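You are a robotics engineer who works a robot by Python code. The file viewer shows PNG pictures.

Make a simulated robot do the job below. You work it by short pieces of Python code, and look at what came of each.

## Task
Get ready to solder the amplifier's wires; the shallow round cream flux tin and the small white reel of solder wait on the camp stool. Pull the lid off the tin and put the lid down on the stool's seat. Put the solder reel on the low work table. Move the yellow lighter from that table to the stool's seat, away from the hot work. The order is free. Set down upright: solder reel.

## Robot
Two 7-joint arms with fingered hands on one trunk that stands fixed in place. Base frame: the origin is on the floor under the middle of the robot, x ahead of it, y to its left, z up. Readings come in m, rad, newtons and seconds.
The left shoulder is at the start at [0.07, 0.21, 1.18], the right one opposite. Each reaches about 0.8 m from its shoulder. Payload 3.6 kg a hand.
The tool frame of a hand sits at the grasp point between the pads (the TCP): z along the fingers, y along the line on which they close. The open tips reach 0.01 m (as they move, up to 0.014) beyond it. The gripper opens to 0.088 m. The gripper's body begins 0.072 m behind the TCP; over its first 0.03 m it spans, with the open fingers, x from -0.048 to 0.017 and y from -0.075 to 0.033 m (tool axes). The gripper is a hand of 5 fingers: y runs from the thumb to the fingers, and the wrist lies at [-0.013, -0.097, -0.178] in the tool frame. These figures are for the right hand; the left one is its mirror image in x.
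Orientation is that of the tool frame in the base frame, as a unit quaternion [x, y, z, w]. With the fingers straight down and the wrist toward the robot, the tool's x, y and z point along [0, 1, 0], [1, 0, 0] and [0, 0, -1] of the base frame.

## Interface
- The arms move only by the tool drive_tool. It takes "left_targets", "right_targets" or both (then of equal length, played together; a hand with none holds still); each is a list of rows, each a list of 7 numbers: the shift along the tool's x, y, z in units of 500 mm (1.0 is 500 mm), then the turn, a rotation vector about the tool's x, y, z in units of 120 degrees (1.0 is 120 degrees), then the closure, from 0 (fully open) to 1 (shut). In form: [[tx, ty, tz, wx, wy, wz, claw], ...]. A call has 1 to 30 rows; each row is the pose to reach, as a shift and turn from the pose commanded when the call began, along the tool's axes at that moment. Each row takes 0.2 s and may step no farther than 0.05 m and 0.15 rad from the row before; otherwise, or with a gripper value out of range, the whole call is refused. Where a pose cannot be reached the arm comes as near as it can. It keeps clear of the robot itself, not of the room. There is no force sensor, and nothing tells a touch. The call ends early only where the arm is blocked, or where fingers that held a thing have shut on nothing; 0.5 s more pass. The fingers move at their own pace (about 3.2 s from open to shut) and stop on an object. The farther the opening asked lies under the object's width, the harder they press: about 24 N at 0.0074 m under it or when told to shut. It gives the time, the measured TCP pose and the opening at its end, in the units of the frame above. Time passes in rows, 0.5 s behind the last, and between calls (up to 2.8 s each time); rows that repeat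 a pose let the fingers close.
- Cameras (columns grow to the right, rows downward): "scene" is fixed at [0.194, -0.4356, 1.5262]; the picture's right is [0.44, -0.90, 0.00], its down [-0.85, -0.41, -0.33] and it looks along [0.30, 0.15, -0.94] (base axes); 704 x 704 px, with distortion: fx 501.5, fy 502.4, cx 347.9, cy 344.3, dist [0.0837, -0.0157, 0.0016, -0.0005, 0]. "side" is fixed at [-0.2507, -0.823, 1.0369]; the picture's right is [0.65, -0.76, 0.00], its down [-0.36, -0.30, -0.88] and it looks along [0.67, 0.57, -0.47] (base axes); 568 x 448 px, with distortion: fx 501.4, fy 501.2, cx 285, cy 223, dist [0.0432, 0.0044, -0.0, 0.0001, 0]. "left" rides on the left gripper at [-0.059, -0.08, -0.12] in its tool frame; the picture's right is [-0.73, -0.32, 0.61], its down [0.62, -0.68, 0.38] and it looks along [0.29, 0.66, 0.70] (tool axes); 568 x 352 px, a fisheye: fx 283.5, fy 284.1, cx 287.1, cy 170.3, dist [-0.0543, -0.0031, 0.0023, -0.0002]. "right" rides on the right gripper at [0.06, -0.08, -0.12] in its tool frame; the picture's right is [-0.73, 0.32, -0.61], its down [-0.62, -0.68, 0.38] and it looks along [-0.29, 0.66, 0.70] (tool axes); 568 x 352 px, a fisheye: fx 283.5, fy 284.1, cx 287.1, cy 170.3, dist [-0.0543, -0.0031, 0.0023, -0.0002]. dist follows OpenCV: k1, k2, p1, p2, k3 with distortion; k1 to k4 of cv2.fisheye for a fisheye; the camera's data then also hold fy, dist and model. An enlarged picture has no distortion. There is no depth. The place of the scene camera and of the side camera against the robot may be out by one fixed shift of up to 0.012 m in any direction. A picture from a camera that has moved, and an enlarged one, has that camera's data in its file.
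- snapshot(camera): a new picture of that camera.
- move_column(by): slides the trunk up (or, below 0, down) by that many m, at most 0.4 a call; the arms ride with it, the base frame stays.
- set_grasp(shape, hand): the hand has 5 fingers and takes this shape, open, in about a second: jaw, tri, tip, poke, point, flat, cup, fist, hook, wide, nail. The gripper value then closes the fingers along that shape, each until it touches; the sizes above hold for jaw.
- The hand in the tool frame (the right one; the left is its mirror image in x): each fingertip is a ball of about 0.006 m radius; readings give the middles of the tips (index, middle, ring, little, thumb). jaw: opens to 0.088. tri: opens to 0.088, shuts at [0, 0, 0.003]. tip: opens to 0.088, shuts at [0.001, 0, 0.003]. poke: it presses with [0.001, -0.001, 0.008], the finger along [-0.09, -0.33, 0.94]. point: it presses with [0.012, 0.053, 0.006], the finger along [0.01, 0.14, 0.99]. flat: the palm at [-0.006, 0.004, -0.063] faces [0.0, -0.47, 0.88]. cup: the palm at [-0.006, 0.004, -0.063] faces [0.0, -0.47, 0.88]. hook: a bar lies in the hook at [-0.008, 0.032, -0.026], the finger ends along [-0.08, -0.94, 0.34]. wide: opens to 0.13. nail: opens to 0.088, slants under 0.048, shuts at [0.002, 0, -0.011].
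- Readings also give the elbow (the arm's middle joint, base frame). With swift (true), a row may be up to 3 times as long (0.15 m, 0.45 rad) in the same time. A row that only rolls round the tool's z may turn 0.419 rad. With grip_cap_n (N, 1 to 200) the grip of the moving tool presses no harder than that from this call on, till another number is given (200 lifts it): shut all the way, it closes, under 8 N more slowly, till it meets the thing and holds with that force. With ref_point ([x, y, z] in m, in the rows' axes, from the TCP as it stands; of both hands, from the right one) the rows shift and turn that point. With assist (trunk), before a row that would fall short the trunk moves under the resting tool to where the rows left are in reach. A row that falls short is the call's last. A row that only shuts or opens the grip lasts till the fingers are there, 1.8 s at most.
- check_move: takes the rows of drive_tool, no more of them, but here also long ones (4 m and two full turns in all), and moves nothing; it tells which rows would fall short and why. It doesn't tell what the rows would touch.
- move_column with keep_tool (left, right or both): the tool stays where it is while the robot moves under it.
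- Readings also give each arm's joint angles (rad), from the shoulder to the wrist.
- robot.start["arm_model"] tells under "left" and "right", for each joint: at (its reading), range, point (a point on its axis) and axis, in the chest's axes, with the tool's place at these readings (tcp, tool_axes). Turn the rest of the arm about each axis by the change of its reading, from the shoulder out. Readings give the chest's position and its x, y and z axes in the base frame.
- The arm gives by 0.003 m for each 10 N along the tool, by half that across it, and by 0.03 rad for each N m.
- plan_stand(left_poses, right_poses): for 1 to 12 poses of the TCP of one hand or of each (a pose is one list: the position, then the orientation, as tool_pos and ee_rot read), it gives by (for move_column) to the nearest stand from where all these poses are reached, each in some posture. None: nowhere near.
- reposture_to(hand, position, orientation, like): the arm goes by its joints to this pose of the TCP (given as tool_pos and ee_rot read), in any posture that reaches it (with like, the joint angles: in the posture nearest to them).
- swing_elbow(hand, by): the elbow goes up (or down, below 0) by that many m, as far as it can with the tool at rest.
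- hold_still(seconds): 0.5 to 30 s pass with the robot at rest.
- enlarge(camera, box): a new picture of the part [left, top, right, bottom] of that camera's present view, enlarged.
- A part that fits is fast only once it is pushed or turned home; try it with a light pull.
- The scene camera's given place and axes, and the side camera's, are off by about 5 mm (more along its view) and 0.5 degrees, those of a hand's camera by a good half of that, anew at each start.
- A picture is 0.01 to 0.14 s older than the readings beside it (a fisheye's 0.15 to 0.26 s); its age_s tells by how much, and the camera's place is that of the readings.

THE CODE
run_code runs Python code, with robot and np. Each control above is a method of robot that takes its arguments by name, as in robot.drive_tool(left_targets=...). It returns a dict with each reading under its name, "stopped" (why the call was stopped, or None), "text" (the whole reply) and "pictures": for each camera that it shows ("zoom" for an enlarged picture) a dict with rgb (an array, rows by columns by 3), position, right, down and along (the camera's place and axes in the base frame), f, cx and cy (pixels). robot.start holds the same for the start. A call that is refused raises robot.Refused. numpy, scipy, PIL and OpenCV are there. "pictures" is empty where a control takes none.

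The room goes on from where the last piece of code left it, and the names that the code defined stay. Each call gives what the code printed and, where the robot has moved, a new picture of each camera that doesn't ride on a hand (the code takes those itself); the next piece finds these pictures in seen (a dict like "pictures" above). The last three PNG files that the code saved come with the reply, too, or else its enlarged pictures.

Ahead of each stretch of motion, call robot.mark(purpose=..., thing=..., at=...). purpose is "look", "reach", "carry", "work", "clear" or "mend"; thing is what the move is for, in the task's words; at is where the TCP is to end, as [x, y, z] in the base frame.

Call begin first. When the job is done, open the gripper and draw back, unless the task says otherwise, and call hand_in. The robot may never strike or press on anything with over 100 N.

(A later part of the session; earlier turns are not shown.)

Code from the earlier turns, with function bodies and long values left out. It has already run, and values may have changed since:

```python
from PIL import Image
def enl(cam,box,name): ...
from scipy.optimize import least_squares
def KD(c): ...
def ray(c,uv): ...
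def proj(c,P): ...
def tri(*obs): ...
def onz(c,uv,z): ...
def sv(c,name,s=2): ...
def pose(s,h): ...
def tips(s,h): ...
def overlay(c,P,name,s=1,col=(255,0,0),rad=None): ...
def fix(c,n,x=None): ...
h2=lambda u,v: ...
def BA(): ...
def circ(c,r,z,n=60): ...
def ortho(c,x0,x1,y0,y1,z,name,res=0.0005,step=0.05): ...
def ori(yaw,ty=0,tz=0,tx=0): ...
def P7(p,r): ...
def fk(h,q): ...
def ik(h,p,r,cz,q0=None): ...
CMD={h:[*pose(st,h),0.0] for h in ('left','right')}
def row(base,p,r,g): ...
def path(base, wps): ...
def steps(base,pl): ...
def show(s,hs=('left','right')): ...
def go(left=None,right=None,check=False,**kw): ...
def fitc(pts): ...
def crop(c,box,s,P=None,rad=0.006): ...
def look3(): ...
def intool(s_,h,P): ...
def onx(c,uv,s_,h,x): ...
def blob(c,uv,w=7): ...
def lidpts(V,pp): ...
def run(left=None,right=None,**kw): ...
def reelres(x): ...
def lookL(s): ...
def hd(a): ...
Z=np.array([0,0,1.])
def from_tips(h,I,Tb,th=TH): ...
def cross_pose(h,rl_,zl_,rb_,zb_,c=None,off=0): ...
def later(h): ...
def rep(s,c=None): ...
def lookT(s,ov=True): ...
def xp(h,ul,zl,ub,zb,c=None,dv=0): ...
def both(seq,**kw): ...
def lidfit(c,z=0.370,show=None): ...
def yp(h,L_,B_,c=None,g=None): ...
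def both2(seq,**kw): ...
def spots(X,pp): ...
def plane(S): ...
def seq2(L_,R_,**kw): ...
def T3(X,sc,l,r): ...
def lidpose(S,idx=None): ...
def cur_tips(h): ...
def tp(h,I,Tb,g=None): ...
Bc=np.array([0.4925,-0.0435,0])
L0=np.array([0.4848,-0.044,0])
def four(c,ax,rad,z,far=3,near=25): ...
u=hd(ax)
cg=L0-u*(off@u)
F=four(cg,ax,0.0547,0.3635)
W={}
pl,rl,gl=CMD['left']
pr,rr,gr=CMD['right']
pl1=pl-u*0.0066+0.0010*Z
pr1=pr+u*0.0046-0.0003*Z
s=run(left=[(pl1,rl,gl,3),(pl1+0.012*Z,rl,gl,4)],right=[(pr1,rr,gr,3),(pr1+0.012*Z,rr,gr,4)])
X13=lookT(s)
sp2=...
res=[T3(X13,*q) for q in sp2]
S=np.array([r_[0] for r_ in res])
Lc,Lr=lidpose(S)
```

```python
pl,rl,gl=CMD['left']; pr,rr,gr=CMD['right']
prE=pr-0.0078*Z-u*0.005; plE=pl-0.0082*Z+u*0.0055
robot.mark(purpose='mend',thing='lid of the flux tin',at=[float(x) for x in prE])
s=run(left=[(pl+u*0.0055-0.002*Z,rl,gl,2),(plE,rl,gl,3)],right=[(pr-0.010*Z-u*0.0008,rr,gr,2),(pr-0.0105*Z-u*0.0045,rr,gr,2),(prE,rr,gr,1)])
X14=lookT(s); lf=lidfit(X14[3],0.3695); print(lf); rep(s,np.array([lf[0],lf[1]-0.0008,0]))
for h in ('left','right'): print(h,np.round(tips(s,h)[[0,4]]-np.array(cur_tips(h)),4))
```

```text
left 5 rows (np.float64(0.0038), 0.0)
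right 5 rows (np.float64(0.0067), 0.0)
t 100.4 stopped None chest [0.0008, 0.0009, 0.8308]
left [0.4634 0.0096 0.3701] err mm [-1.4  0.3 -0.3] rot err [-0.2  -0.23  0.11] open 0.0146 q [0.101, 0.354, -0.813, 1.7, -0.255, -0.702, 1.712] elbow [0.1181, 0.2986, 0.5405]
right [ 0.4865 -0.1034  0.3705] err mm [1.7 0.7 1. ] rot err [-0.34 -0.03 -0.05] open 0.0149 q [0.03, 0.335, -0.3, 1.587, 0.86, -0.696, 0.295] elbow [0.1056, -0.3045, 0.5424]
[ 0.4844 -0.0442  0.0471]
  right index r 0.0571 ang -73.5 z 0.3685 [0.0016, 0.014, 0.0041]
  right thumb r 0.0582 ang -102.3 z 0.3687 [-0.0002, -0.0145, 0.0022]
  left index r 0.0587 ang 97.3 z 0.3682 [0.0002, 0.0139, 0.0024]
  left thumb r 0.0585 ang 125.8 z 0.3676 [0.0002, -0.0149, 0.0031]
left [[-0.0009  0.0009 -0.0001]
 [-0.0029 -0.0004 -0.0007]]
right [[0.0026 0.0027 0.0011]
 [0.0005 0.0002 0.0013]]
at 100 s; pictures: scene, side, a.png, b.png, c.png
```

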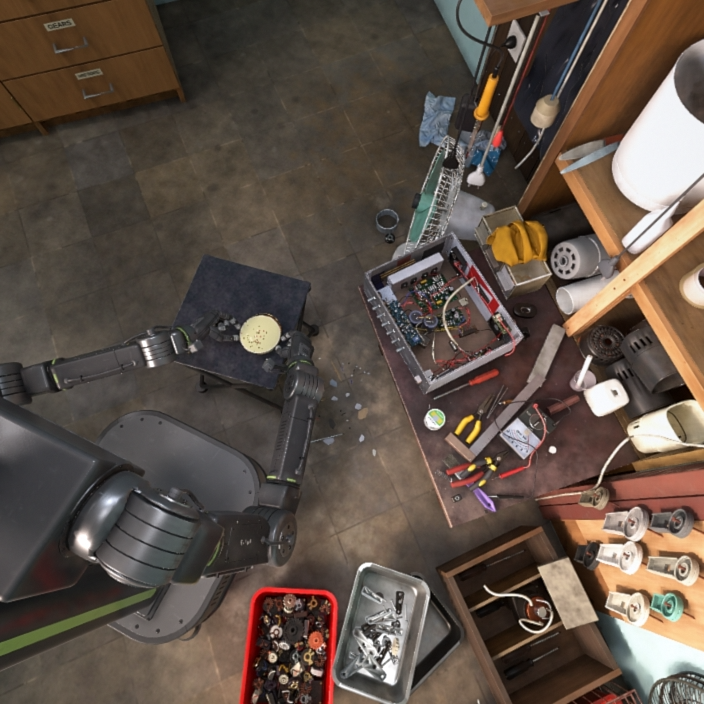

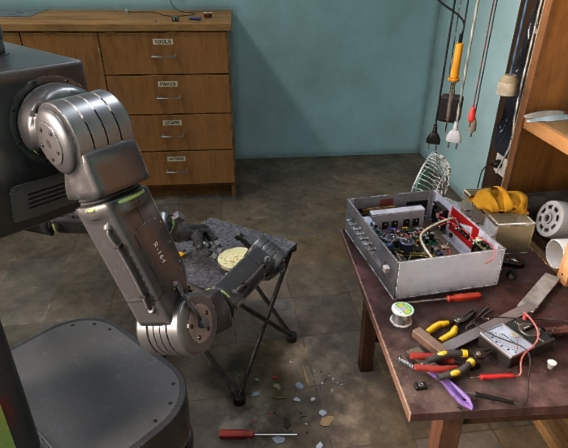

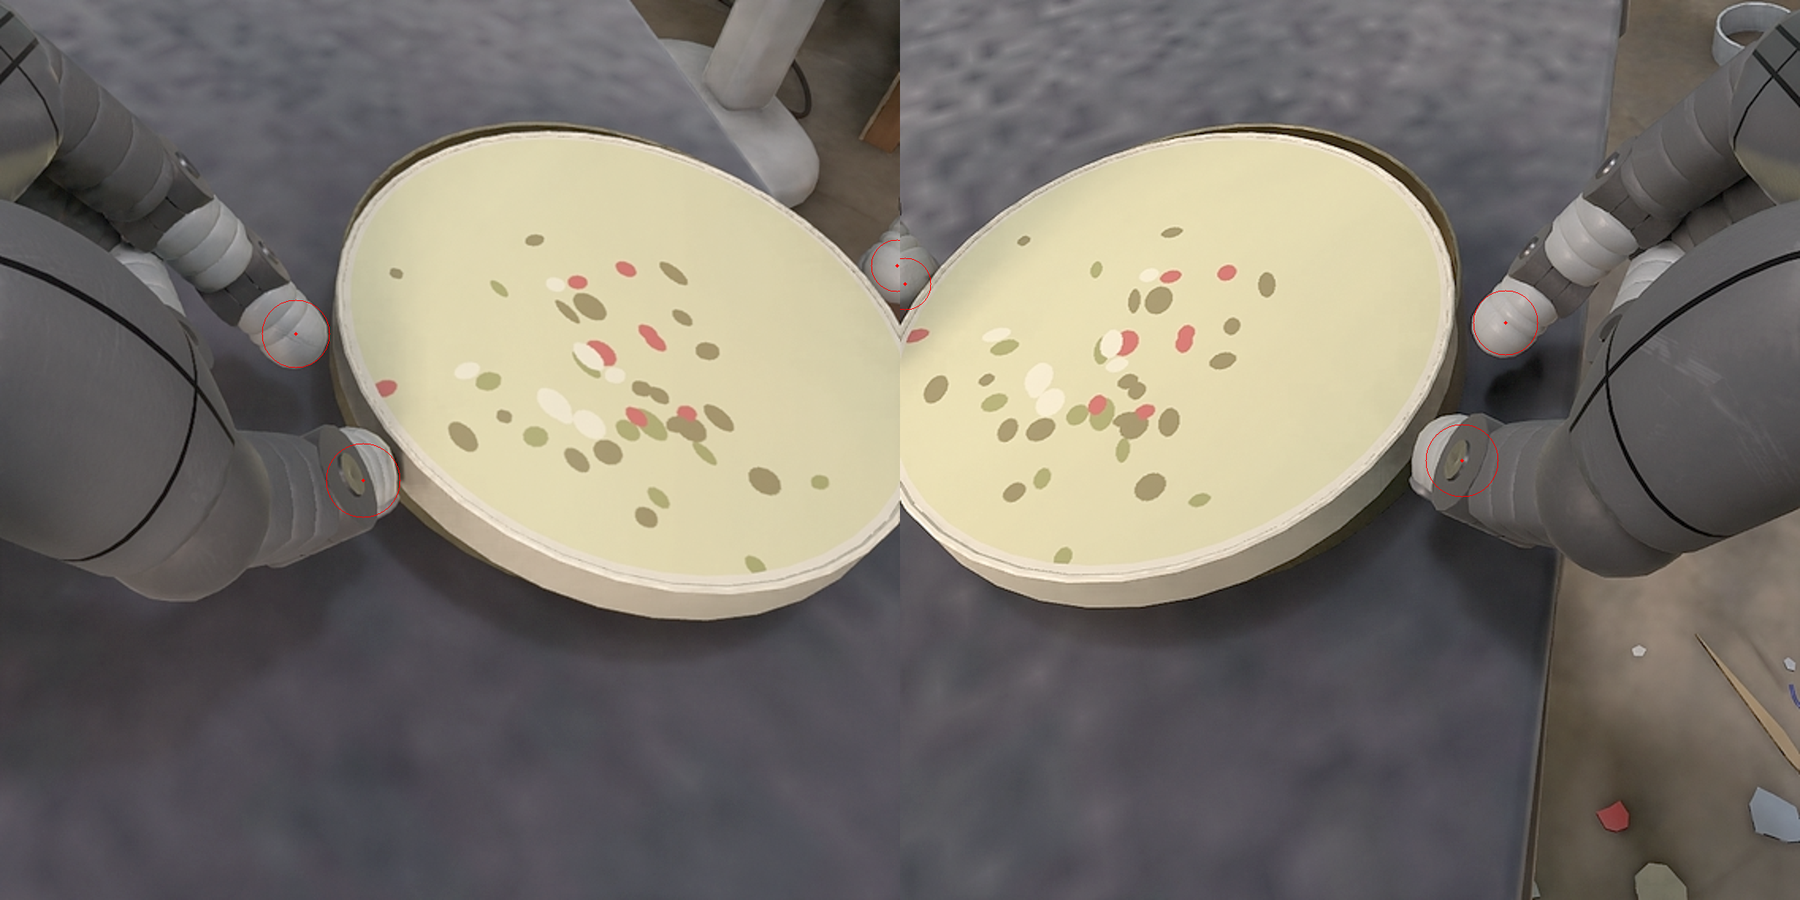

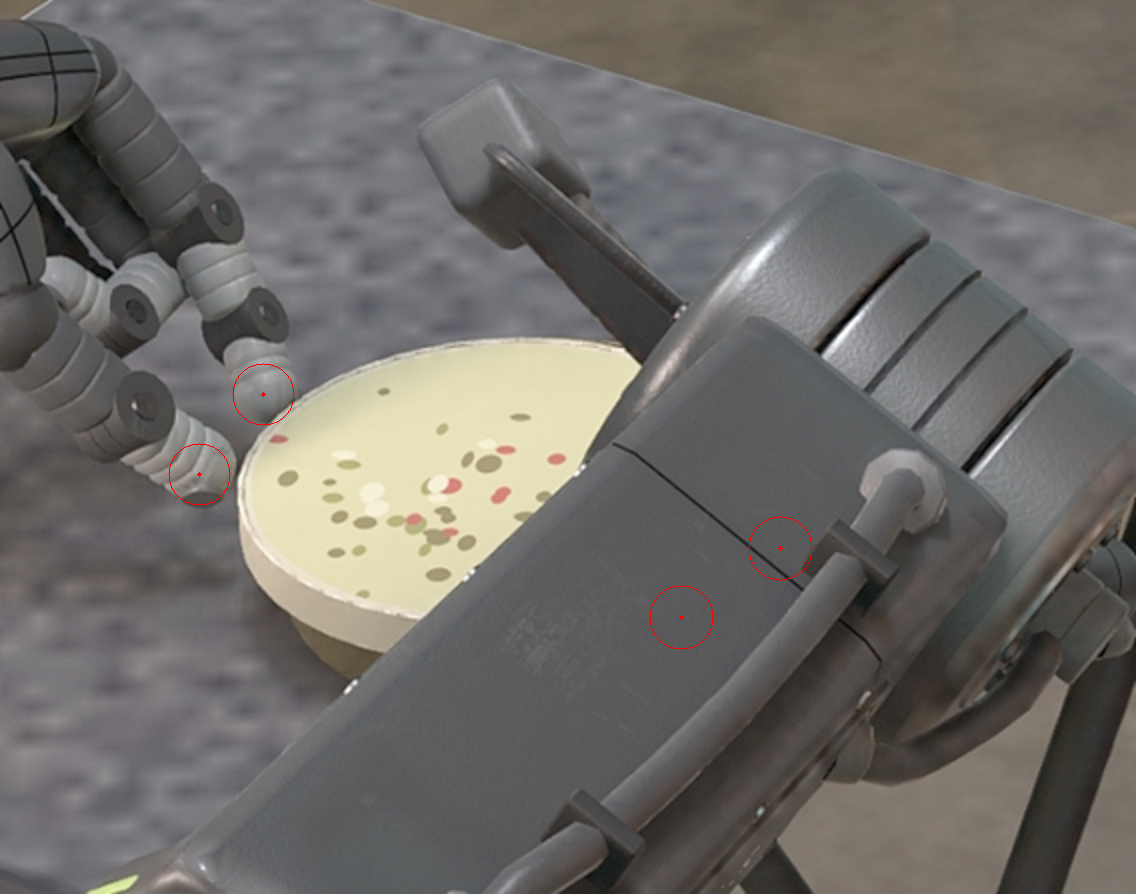

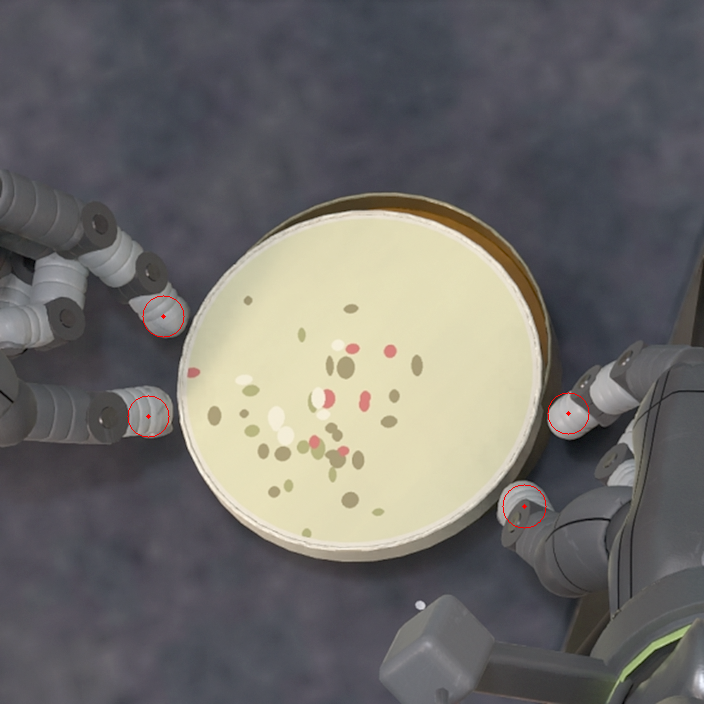

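```python
sp3=[((248,300.5),(396,273),(1024,241)), ((194,372.5),(386,388),(918,336)), ((214.5,415.5),(463,437),(936,389)), ((350,500),(765,481),(1150,487)), ((417,365.5),(673,273),(1267,285)), ((378,512),(820,482),(1200,500))]
sd_=[(384,391.5),(279,439),(288,478),(438.5,574.5),None,None]
sc=fix(X14[3],'scene'); lc=fix(X14[0],'left'); rc=fix(X14[1],'right'); sd=fix(X14[2],'side'); k=568/900
for q,w in zip(sp3,sd_):
    print(tri((sc,q[0]),(lc,(q[1][0]*k,q[1][1]*k)))[0],tri((sc,q[0]),(rc,((q[2][0]-900)*k,q[2][1]*k)))[0], tri((sc,q[0]),(sd,(w[0]/2,w[1]/2)))[0] if w else None)
print('L index',tri((sc,(167,317)),(lc,(295*k,335*k))),tri((sc,(167,317)),(sd,(265/2,394/2))))
print('L thumb',tri((sc,(152,412)),(lc,(360*k,470*k))),tri((sc,(152,412)),(sd,(204/2,471/2))))
print('R index',tri((sc,(569,418)),(rc,(605*k,324*k))))
print('R thumb',tri((sc,(520,505)),(rc,(550*k,455*k))))
```

```text
[ 0.4913 -0.005   0.3685] [ 0.4895 -0.007   0.3733] [ 0.4906 -0.006   0.3699]
[ 0.4668 -0.0021  0.3676] [ 0.4649 -0.0045  0.3736] [ 0.4659 -0.0032  0.37  ]
[ 0.4582 -0.0137  0.368 ] [ 0.4565 -0.0158  0.3739] [ 0.4576 -0.0144  0.3698]
[ 0.4529 -0.0589  0.3689] [ 0.4512 -0.0607  0.375 ] [ 0.4527 -0.0592  0.3696]
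[ 0.4948 -0.0561  0.3688] [ 0.4934 -0.0571  0.3727] None
[ 0.4532 -0.0674  0.369 ] [ 0.4516 -0.0691  0.3749] None
L index (array([0.4778, 0.0131, 0.3664]), [0.0003, 0.0003]) (array([0.4769, 0.0121, 0.3687]), [0.0002, 0.0002])
L thumb (array([0.4519, 0.0025, 0.367 ]), [0.0002, 0.0002]) (array([0.4515, 0.0022, 0.3676]), [0.0001, 0.0001])
R index (array([ 0.4992, -0.1006,  0.3696]), [0.0003, 0.0003])
R thumb (array([ 0.4714, -0.1007,  0.3702]), [0.0004, 0.0004])
at 100 s; pictures: none, as the robot has not moved
```

```python
Sw=np.array([onz(sc,q[0],0.3698) for q in sp3])
for h,c_,uvs,tu in (('left',lc,[(q[1][0]*k,q[1][1]*k) for q in sp3],[((167,317),(295*k,335*k)),((152,412),(360*k,470*k))]),('right',rc,[((q[2][0]-900)*k,q[2][1]*k) for q in sp3],[((569,418),(605*k,324*k)),((520,505),(550*k,455*k))])):
    def res_(x):
        d=dict(c_); d['position']=np.array(c_['position'])+x
        return (np.array(proj(d,Sw))-np.array(uvs)).ravel()
    f=least_squares(res_,[0,0,0.]); d=dict(c_); d['position']=np.array(c_['position'])+f.x
    print(h,f.x,np.round(f.fun,1))
    print('  tips',tips(s,h)[[0,4]]+f.x,[tri((sc,a_),(d,b_)) for a_,b_ in tu],'cmd',cur_tips(h))
print(lidpose(Sw)[0])
```

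```text
left [ 0.001  -0.0016 -0.0011] [-0.   0.1  0.5 -0.4 -0.5 -0.3 -0.4  0.4  0.6 -0.1 -0.1  0.4]
  tips [[0.4779 0.0116 0.3671]
 [0.4512 0.0008 0.3666]] [(array([0.477 , 0.0119, 0.3682]), [0.0003, 0.0003]), (array([0.4512, 0.0014, 0.3694]), [0.0, 0.0])] cmd (array([0.4778, 0.0123, 0.3683]), array([0.4531, 0.0028, 0.3683]))
right [ 0.0005 -0.0004 -0.0021] [-0.5  0.2  0.2  0.  -0.   0.4  0.3 -0.1 -0.1 -0.4  0.  -0.1]
  tips [[ 0.5011 -0.1002  0.3664]
 [ 0.4726 -0.1022  0.3666]] [(array([ 0.4997, -0.1005,  0.3677]), [0.0002, 0.0002]), (array([ 0.4718, -0.1007,  0.3685]), [0.0001, 0.0001])] cmd (array([ 0.498 , -0.1025,  0.3674]), array([ 0.4716, -0.102 ,  0.3674]))
[ 0.4844 -0.0445  0.3698]
at 100 s; pictures: none, as the robot has not moved
```

```python
pl,rl,gl=CMD['left']; pr,rr,gr=CMD['right']
pl1=pl-u*0.0050+0.0002*Z; pr1=pr+u*0.0050+0.0006*Z
robot.mark(purpose='carry',thing='lid of the flux tin',at=[float(x) for x in pr1+0.012*Z])
s=run(left=[(pl1,rl,gl,3),(pl1+0.012*Z,rl,gl,4)],right=[(pr1,rr,gr,3),(pr1+0.012*Z,rr,gr,4)])
cg=np.array([0.4844,-0.045,0]); rep(s,cg); X15=lookT(s)
for h in ('left','right'): print(h,np.round(tips(s,h)[[0,4]]-np.array(cur_tips(h)),4))
```

```text
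left 7 rows (np.float64(0.0045), 0.0)
right 7 rows (np.float64(0.0044), 0.0)
t 102.4 stopped None chest [0.0008, 0.0009, 0.8308]
left [0.4652 0.0043 0.384 ] err mm [-0.4 -0.1  1.4] rot err [-0.02 -0.22  0.03] open 0.0143 q [0.108, 0.353, -0.813, 1.738, -0.236, -0.747, 1.693] elbow [0.124, 0.2993, 0.5356]
right [ 0.4844 -0.1     0.3827] err mm [ 0.5 -0.8  0.6] rot err [-0.34 -0.03 -0.05] open 0.0158 q [0.023, 0.332, -0.293, 1.639, 0.817, -0.733, 0.344] elbow [0.1073, -0.3, 0.536]
  right index r 0.0549 ang -75.8 z 0.3807 [0.0002, 0.0134, 0.0028]
  right thumb r 0.0548 ang -105.2 z 0.3800 [-0.0004, -0.0144, 0.0032]
  left index r 0.0519 ang 95.4 z 0.3816 [-0.0005, 0.0142, 0.0038]
  left thumb r 0.0532 ang 127.6 z 0.3815 [0.0002, -0.0149, 0.0031]
left [[ 0.0009 -0.0007  0.0011]
 [-0.0019 -0.0008  0.001 ]]
right [[ 0.0007 -0.0007  0.0007]
 [-0.0006 -0.0008  0.    ]]
at 102 s; pictures: scene, side, a.png, b.png, c.png
```

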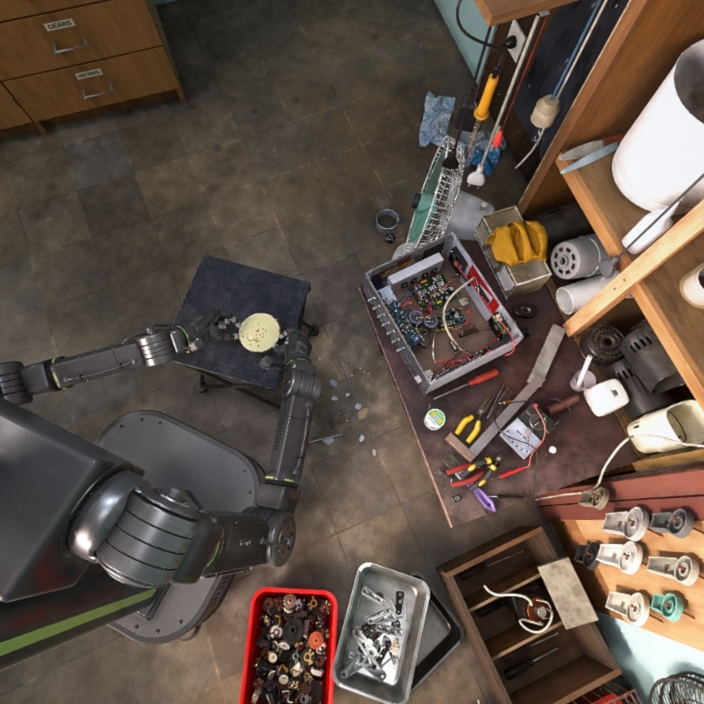

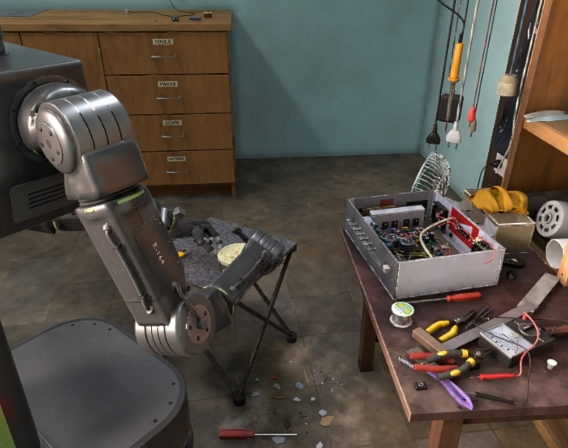

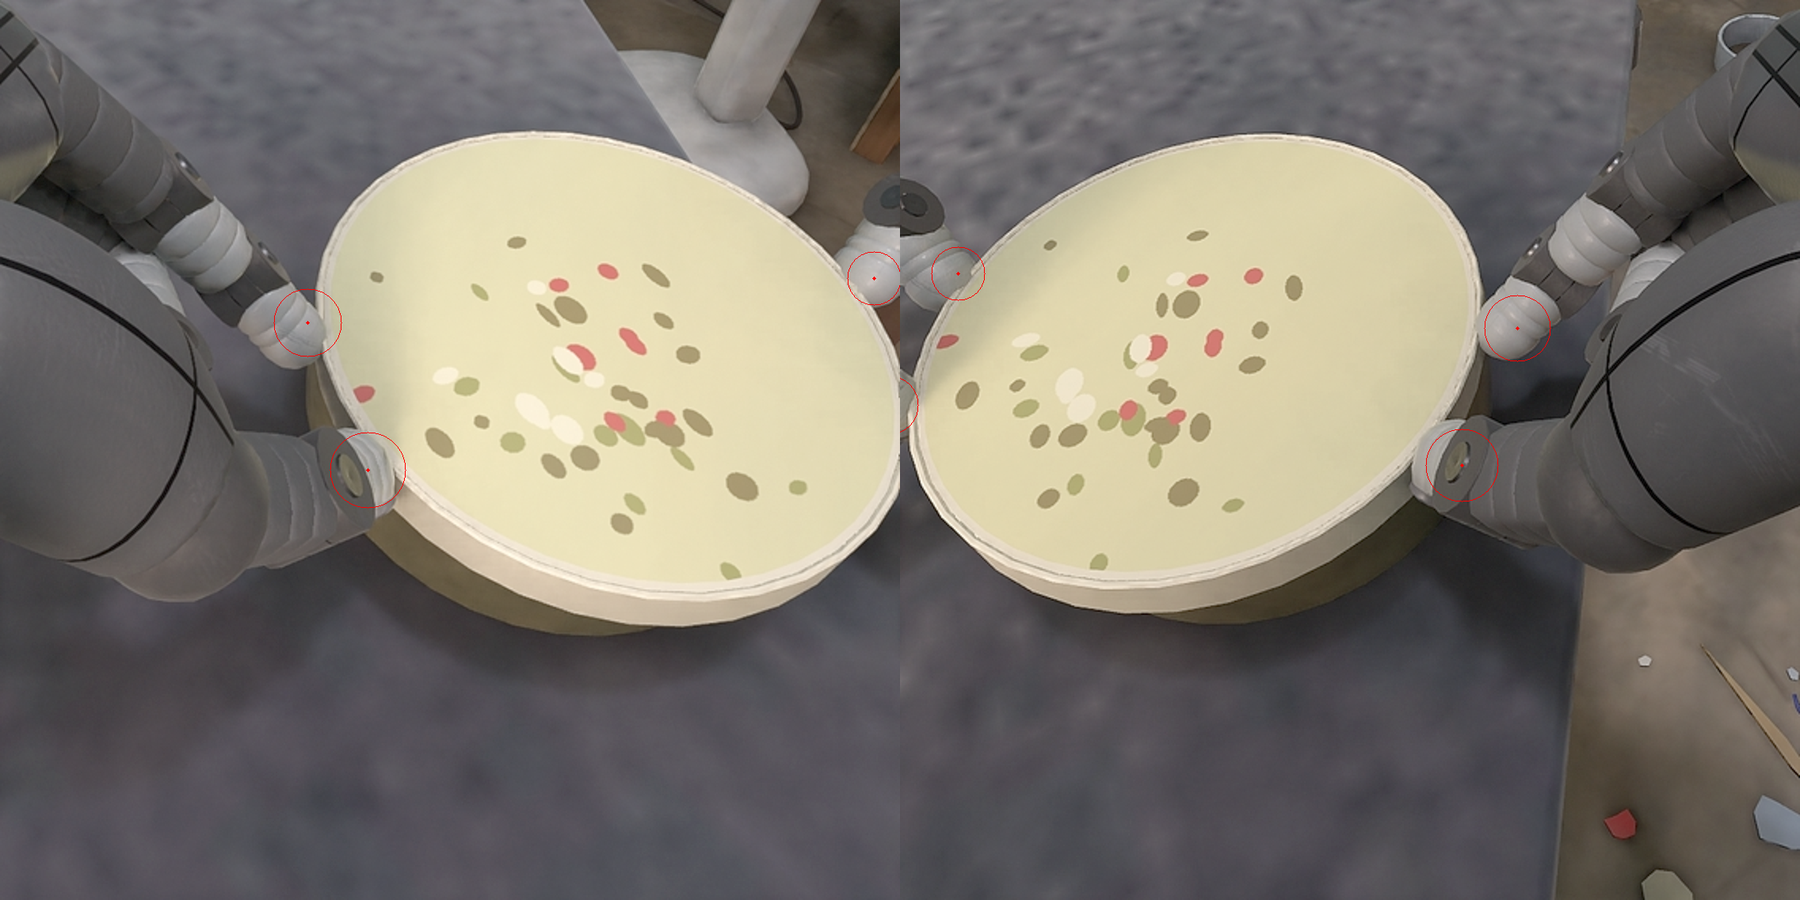

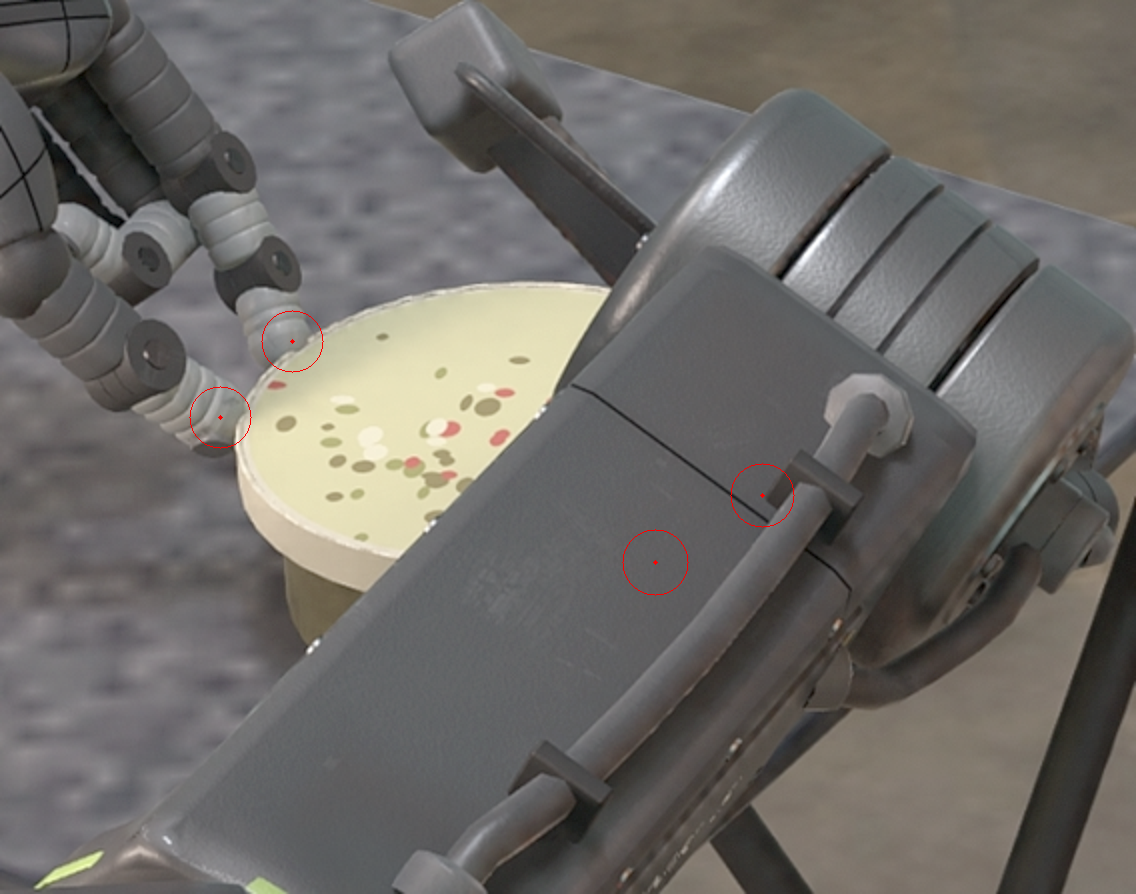

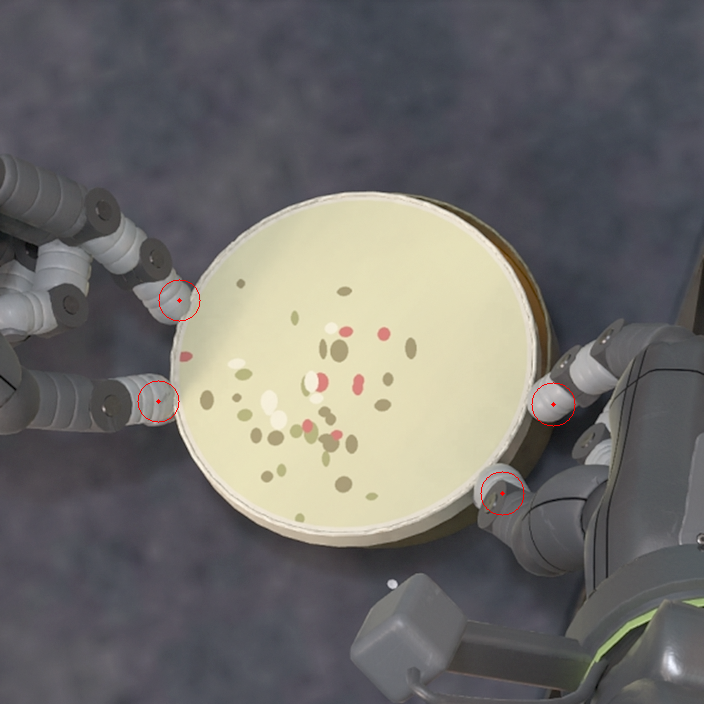

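```python
DST=np.array([0.577,0.044,0]); D=DST-cg
pl,rl,gl=CMD['left']; pr,rr,gr=CMD['right']
N=15; offs=[]
ss=lambda t:(lambda x:x*x*(3-2*x))(min(max(t,0),1))
for i in range(1,N+1):
    o=D*ss(i/12)+Z*(0.006*ss(i/3)-0.0358*ss((i-9)/6)); offs.append(o)
    print(i,np.round(o,4),'gap to tin %.4f'%(np.hypot(*(cg+o-Bc)[:2])-0.0975),'skirt z %.4f'%(0.373+o[2]))
assert all((np.hypot(*(cg+o-Bc)[:2])-0.0975>0.008) or o[2]>0 for o in offs)
args={h+'_targets':[row(CMD[h],CMD[h][0]+o,CMD[h][1],CMD[h][2]) for o in offs] for h in ('left','right')}
chk=robot.check_move(**args)['text']; print(chk); assert chk.startswith('every')
robot.mark(purpose='carry',thing='lid of the flux tin',at=[float(x) for x in pr+offs[-1]])
s=robot.drive_tool(**args)
for h in ('left','right'): CMD[h]=[CMD[h][0]+offs[-1],CMD[h][1],CMD[h][2]]
show(s,['left','right']); rep(s,DST)
a_=enl('left',[225,110,425,330],'a.png'); b_=enl('right',[150,110,350,330],'b.png'); d_=enl('scene',[190,250,320,380],'c.png')
```

```text
1 [0.0018 0.0018 0.0016] gap to tin -0.0912 skirt z 0.3746
2 [0.0069 0.0066 0.0044] gap to tin -0.0923 skirt z 0.3774
3 [0.0145 0.0139 0.006 ] gap to tin -0.0836 skirt z 0.3790
4 [0.024  0.0231 0.006 ] gap to tin -0.0707 skirt z 0.3790
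5 [0.0348 0.0335 0.006 ] gap to tin -0.0558 skirt z 0.3790
6 [0.0463 0.0445 0.006 ] gap to tin -0.0400 skirt z 0.3790
7 [0.0578 0.0555 0.006 ] gap to tin -0.0241 skirt z 0.3790
8 [0.0686 0.0659 0.006 ] gap to tin -0.0091 skirt z 0.3790
9 [0.0781 0.0751 0.006 ] gap to tin 0.0041 skirt z 0.3790
10 [0.0857 0.0824 0.0033] gap to tin 0.0146 skirt z 0.3763
11 [ 0.0908  0.0872 -0.0033] gap to tin 0.0216 skirt z 0.3697
12 [ 0.0926  0.089  -0.0119] gap to tin 0.0241 skirt z 0.3611
13 [ 0.0926  0.089  -0.0205] gap to tin 0.0241 skirt z 0.3525
14 [ 0.0926  0.089  -0.0271] gap to tin 0.0241 skirt z 0.3459
15 [ 0.0926  0.089  -0.0298] gap to tin 0.0241 skirt z 0.3432
every row is in reach
left fingertips at the last pose, as now bent (base frame): [[0.572, 0.096, 0.35], [0.544, 0.121, 0.377], [0.535, 0.135, 0.374], [0.531, 0.145, 0.371], [0.546, 0.086, 0.351]]
right fingertips at the last pose, as now bent (base frame): [[0.59, -0.008, 0.351], [0.574, -0.042, 0.378], [0.57, -0.057, 0.374], [0.569, -0.068, 0.371], [0.563, -0.008, 0.351]]
t 106.0 stopped None chest [0.0024, -0.0001, 0.8307]
left [0.558  0.0919 0.3533] err mm [-0.2 -1.5  0.5] rot err [-0.02 -0.22  0.03] open 0.0114 q [0.337, 0.45, -0.81, 1.375, 0.094, -0.454, 1.56] elbow [0.1842, 0.3239, 0.5708]
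right [ 0.578  -0.0115  0.3528] err mm [ 1.5 -1.3  0.5] rot err [-0.34 -0.03 -0.05] open 0.0148 q [0.426, 0.168, -0.599, 1.08, 0.841, -0.501, 0.394] elbow [0.2177, -0.2438, 0.5584]
  right index r 0.0556 ang -75.0 z 0.3508 [0.0002, 0.0134, 0.0028]
  right thumb r 0.0551 ang -104.0 z 0.3501 [-0.0004, -0.0144, 0.0032]
  left index r 0.0500 ang 99.3 z 0.3516 [-0.0008, 0.0107, 0.003]
  left thumb r 0.0517 ang 121.7 z 0.3530 [-0.0004, -0.009, 0.0007]
at 106 s; pictures: scene, side, a.png, b.png, c.png
```

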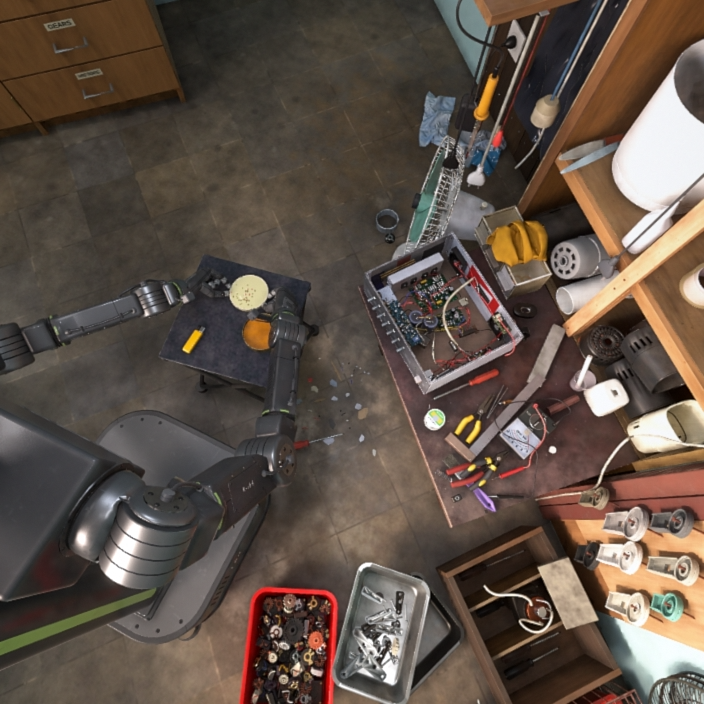

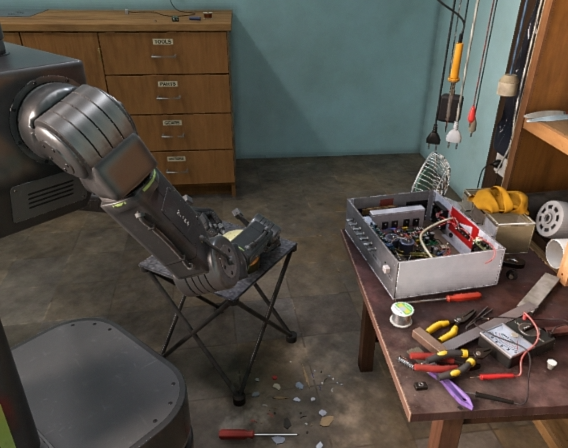

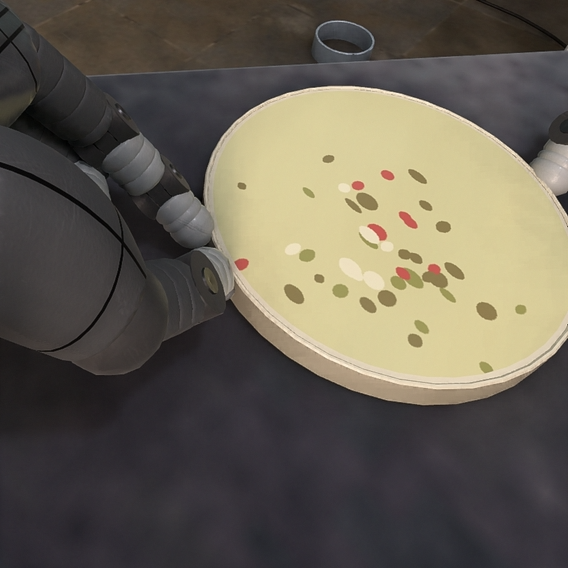

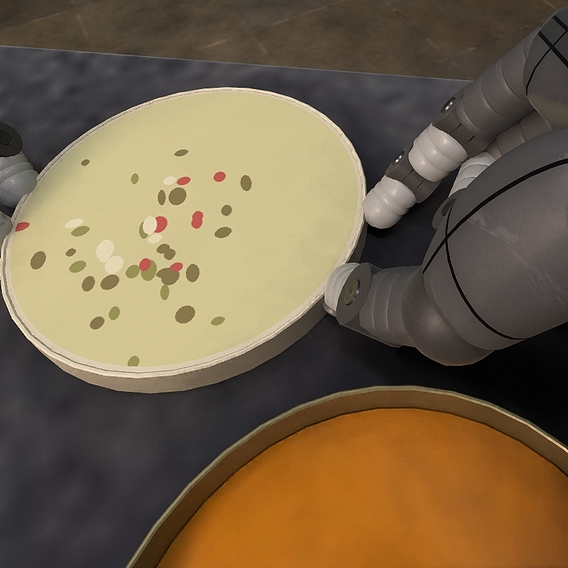

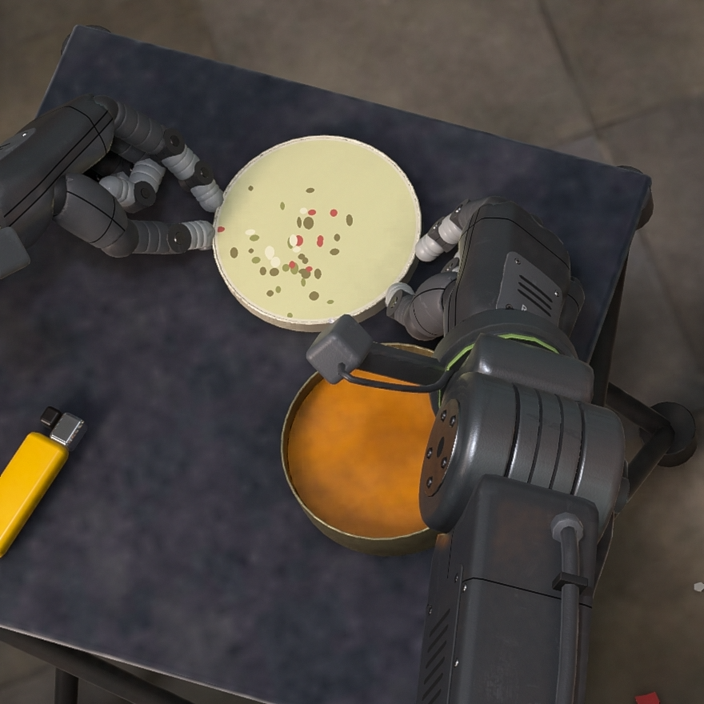

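```python
pl,rl,gl=CMD['left']; pr,rr,gr=CMD['right']
El=np.array([0.48,0.19,0.53]); Er=np.array([0.52,-0.17,0.53])
robot.mark(purpose='clear',thing='lid of the flux tin',at=[float(x) for x in Er])
s=run(left=[(pl+u*0.010,rl,gl,3),(pl+u*0.028+0.035*Z,rl,gl-0.12,3),(El,rl,0.0,11)],right=[(pr-u*0.010,rr,gr,3),(pr-u*0.028+0.035*Z,rr,gr-0.12,3),(Er,rr,0.0,11)])
d_=enl('scene',[150,240,330,420],'a.png'); e_=enl('side',[125,195,315,345],'b.png'); f_=enl('side',[340,230,540,388],'c.png')
```

```text
left 17 rows (np.float64(0.0187), 0.0)
right 17 rows (np.float64(0.0238), 0.0)
t 110.0 stopped None chest [0.0015, -0.0001, 0.8282]
left [0.4789 0.1897 0.5306] err mm [-1.1 -0.3  0.6] rot err [-0.17 -0.38  0.16] open 0.0832 q [0.227, 1.089, -0.667, 2.176, 0.377, -0.737, 1.728] elbow [0.1289, 0.4734, 0.6821]
right [ 0.5194 -0.1685  0.5302] err mm [-0.6  1.5  0.2] rot err [-0.34 -0.03 -0.05] open 0.084 q [0.227, 0.691, -0.298, 1.883, 1.016, -0.934, 0.656] elbow [0.1512, -0.3976, 0.5973]
at 110 s; pictures: scene, side, a.png, b.png, c.png
```

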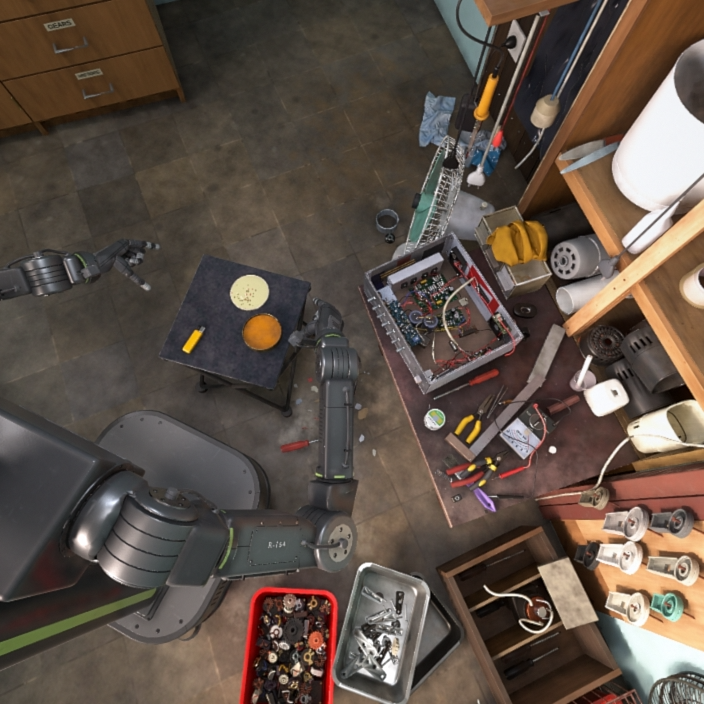

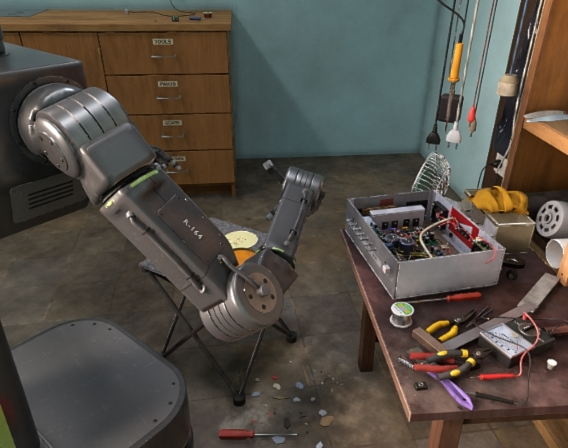

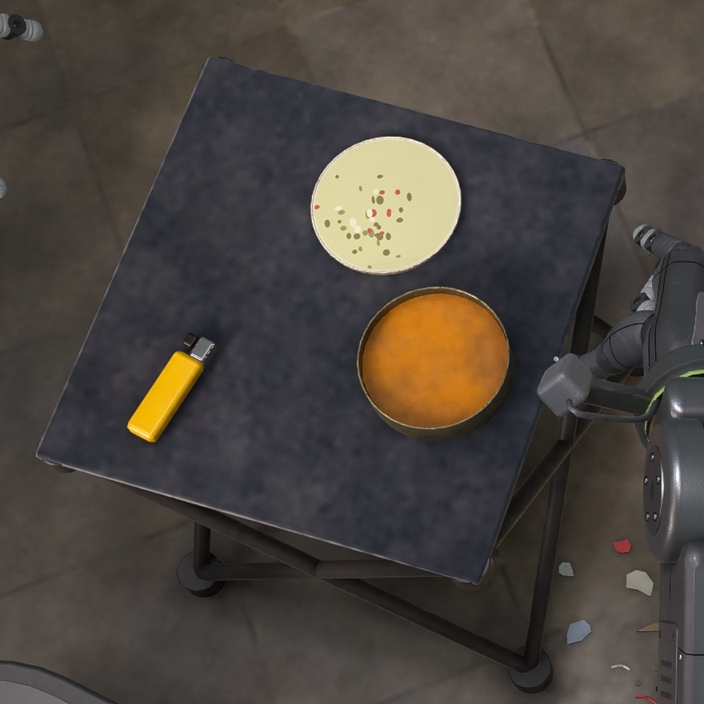

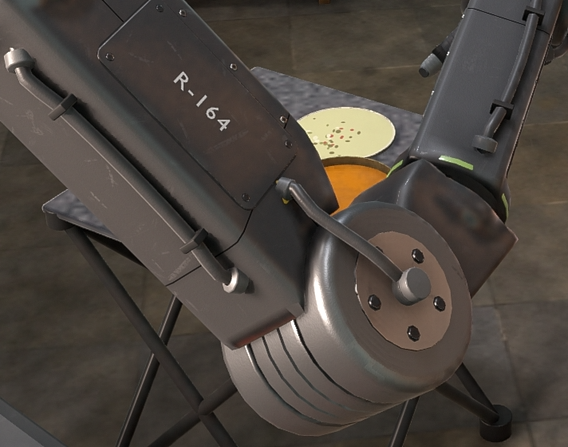

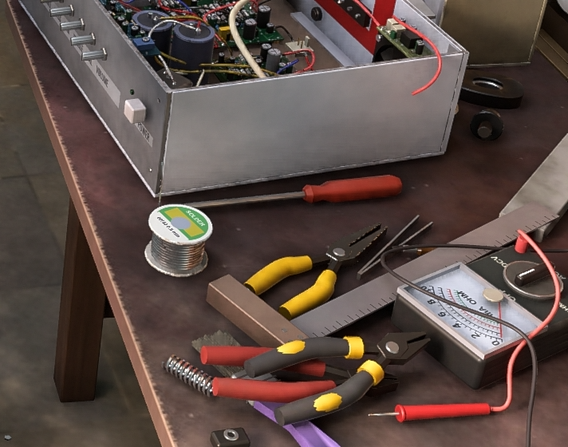

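```python
c_=fix(d_,'scene')
P=np.array([onz(c_,uv,0.366) for uv in [(358,360),(372,320),(405,294),(445,287),(485,302),(508,340),(503,385),(470,420),(425,429),(380,410)]])
f=least_squares(lambda x:np.hypot(P[:,0]-x[0],P[:,1]-x[1])-x[2],[0.49,-0.04,0.049]); print('tin',f.x,np.hypot(f.x[0]-0.494,f.x[1]+0.0415))
print('lid',onz(c_,(386,204),0.348))
A=robot.start['pictures']['scene']['rgb']; B=seen['scene']['rgb']
Image.fromarray(np.hstack([A,B])).save('a.png')
Image.fromarray(np.hstack([robot.start['pictures']['side']['rgb'],seen['side']['rgb']])).save('b.png')
Image.fromarray(np.clip(np.abs(A.astype(int)-B.astype(int))*3,0,255).astype(np.uint8)).save('c.png')
```

```text
tin [ 0.4932 -0.0443  0.0478] 0.0028585942539594874
lid [0.5778 0.0429 0.348 ]
at 110 s; pictures: a.png, b.png, c.png
```

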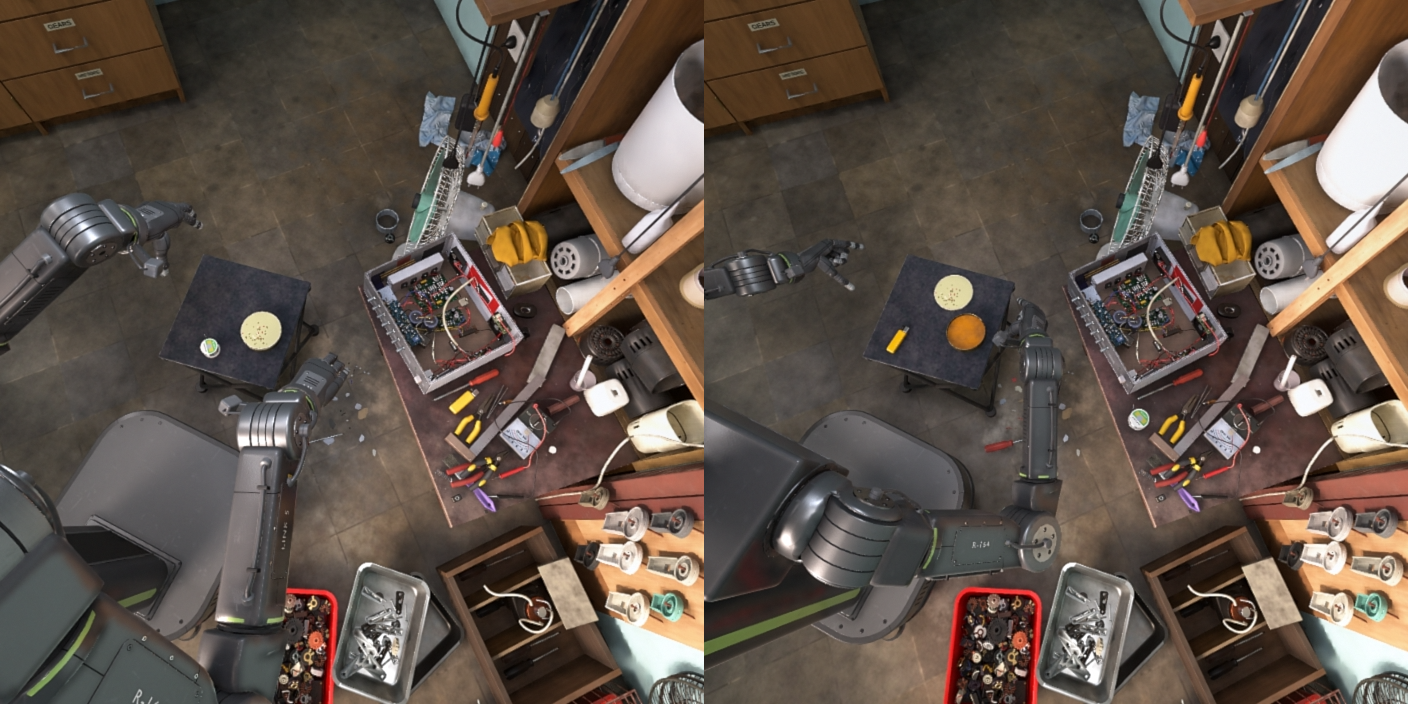

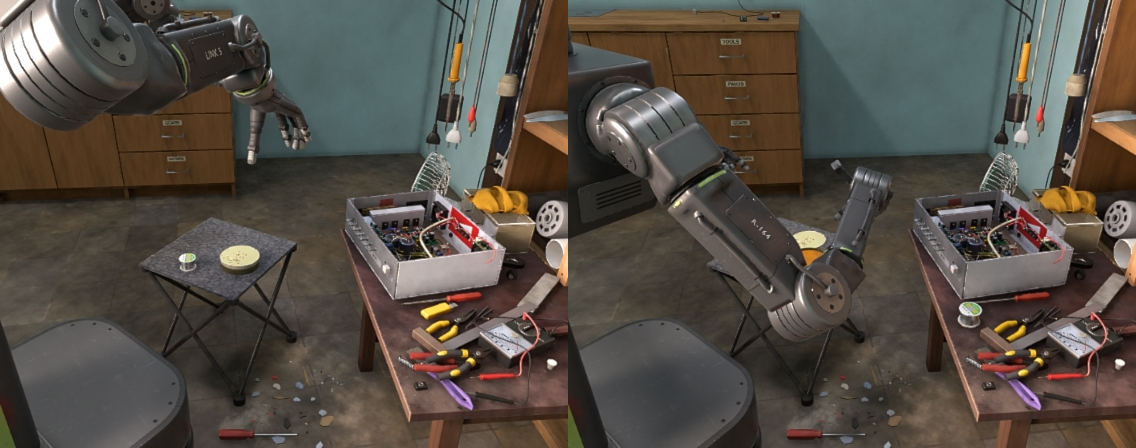

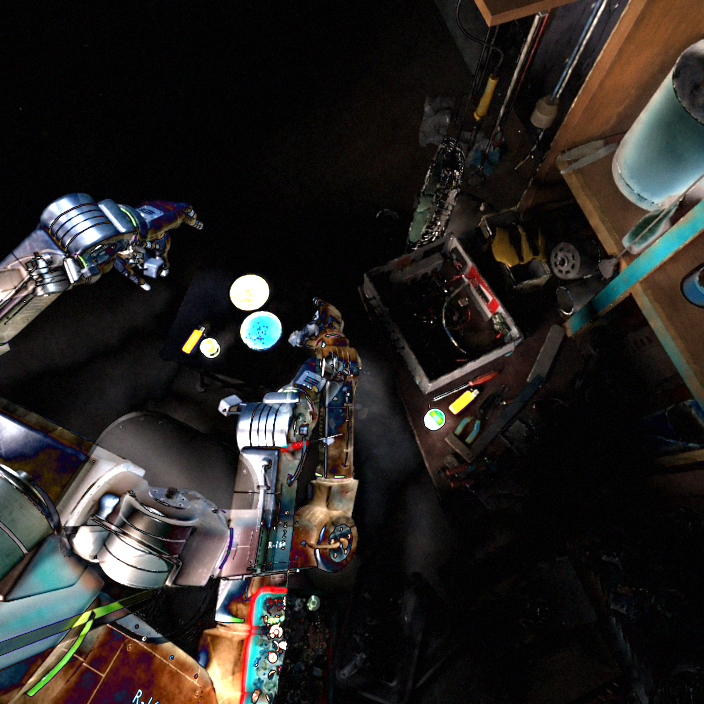

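Request:
hand_in()

```text
Handed in.
```

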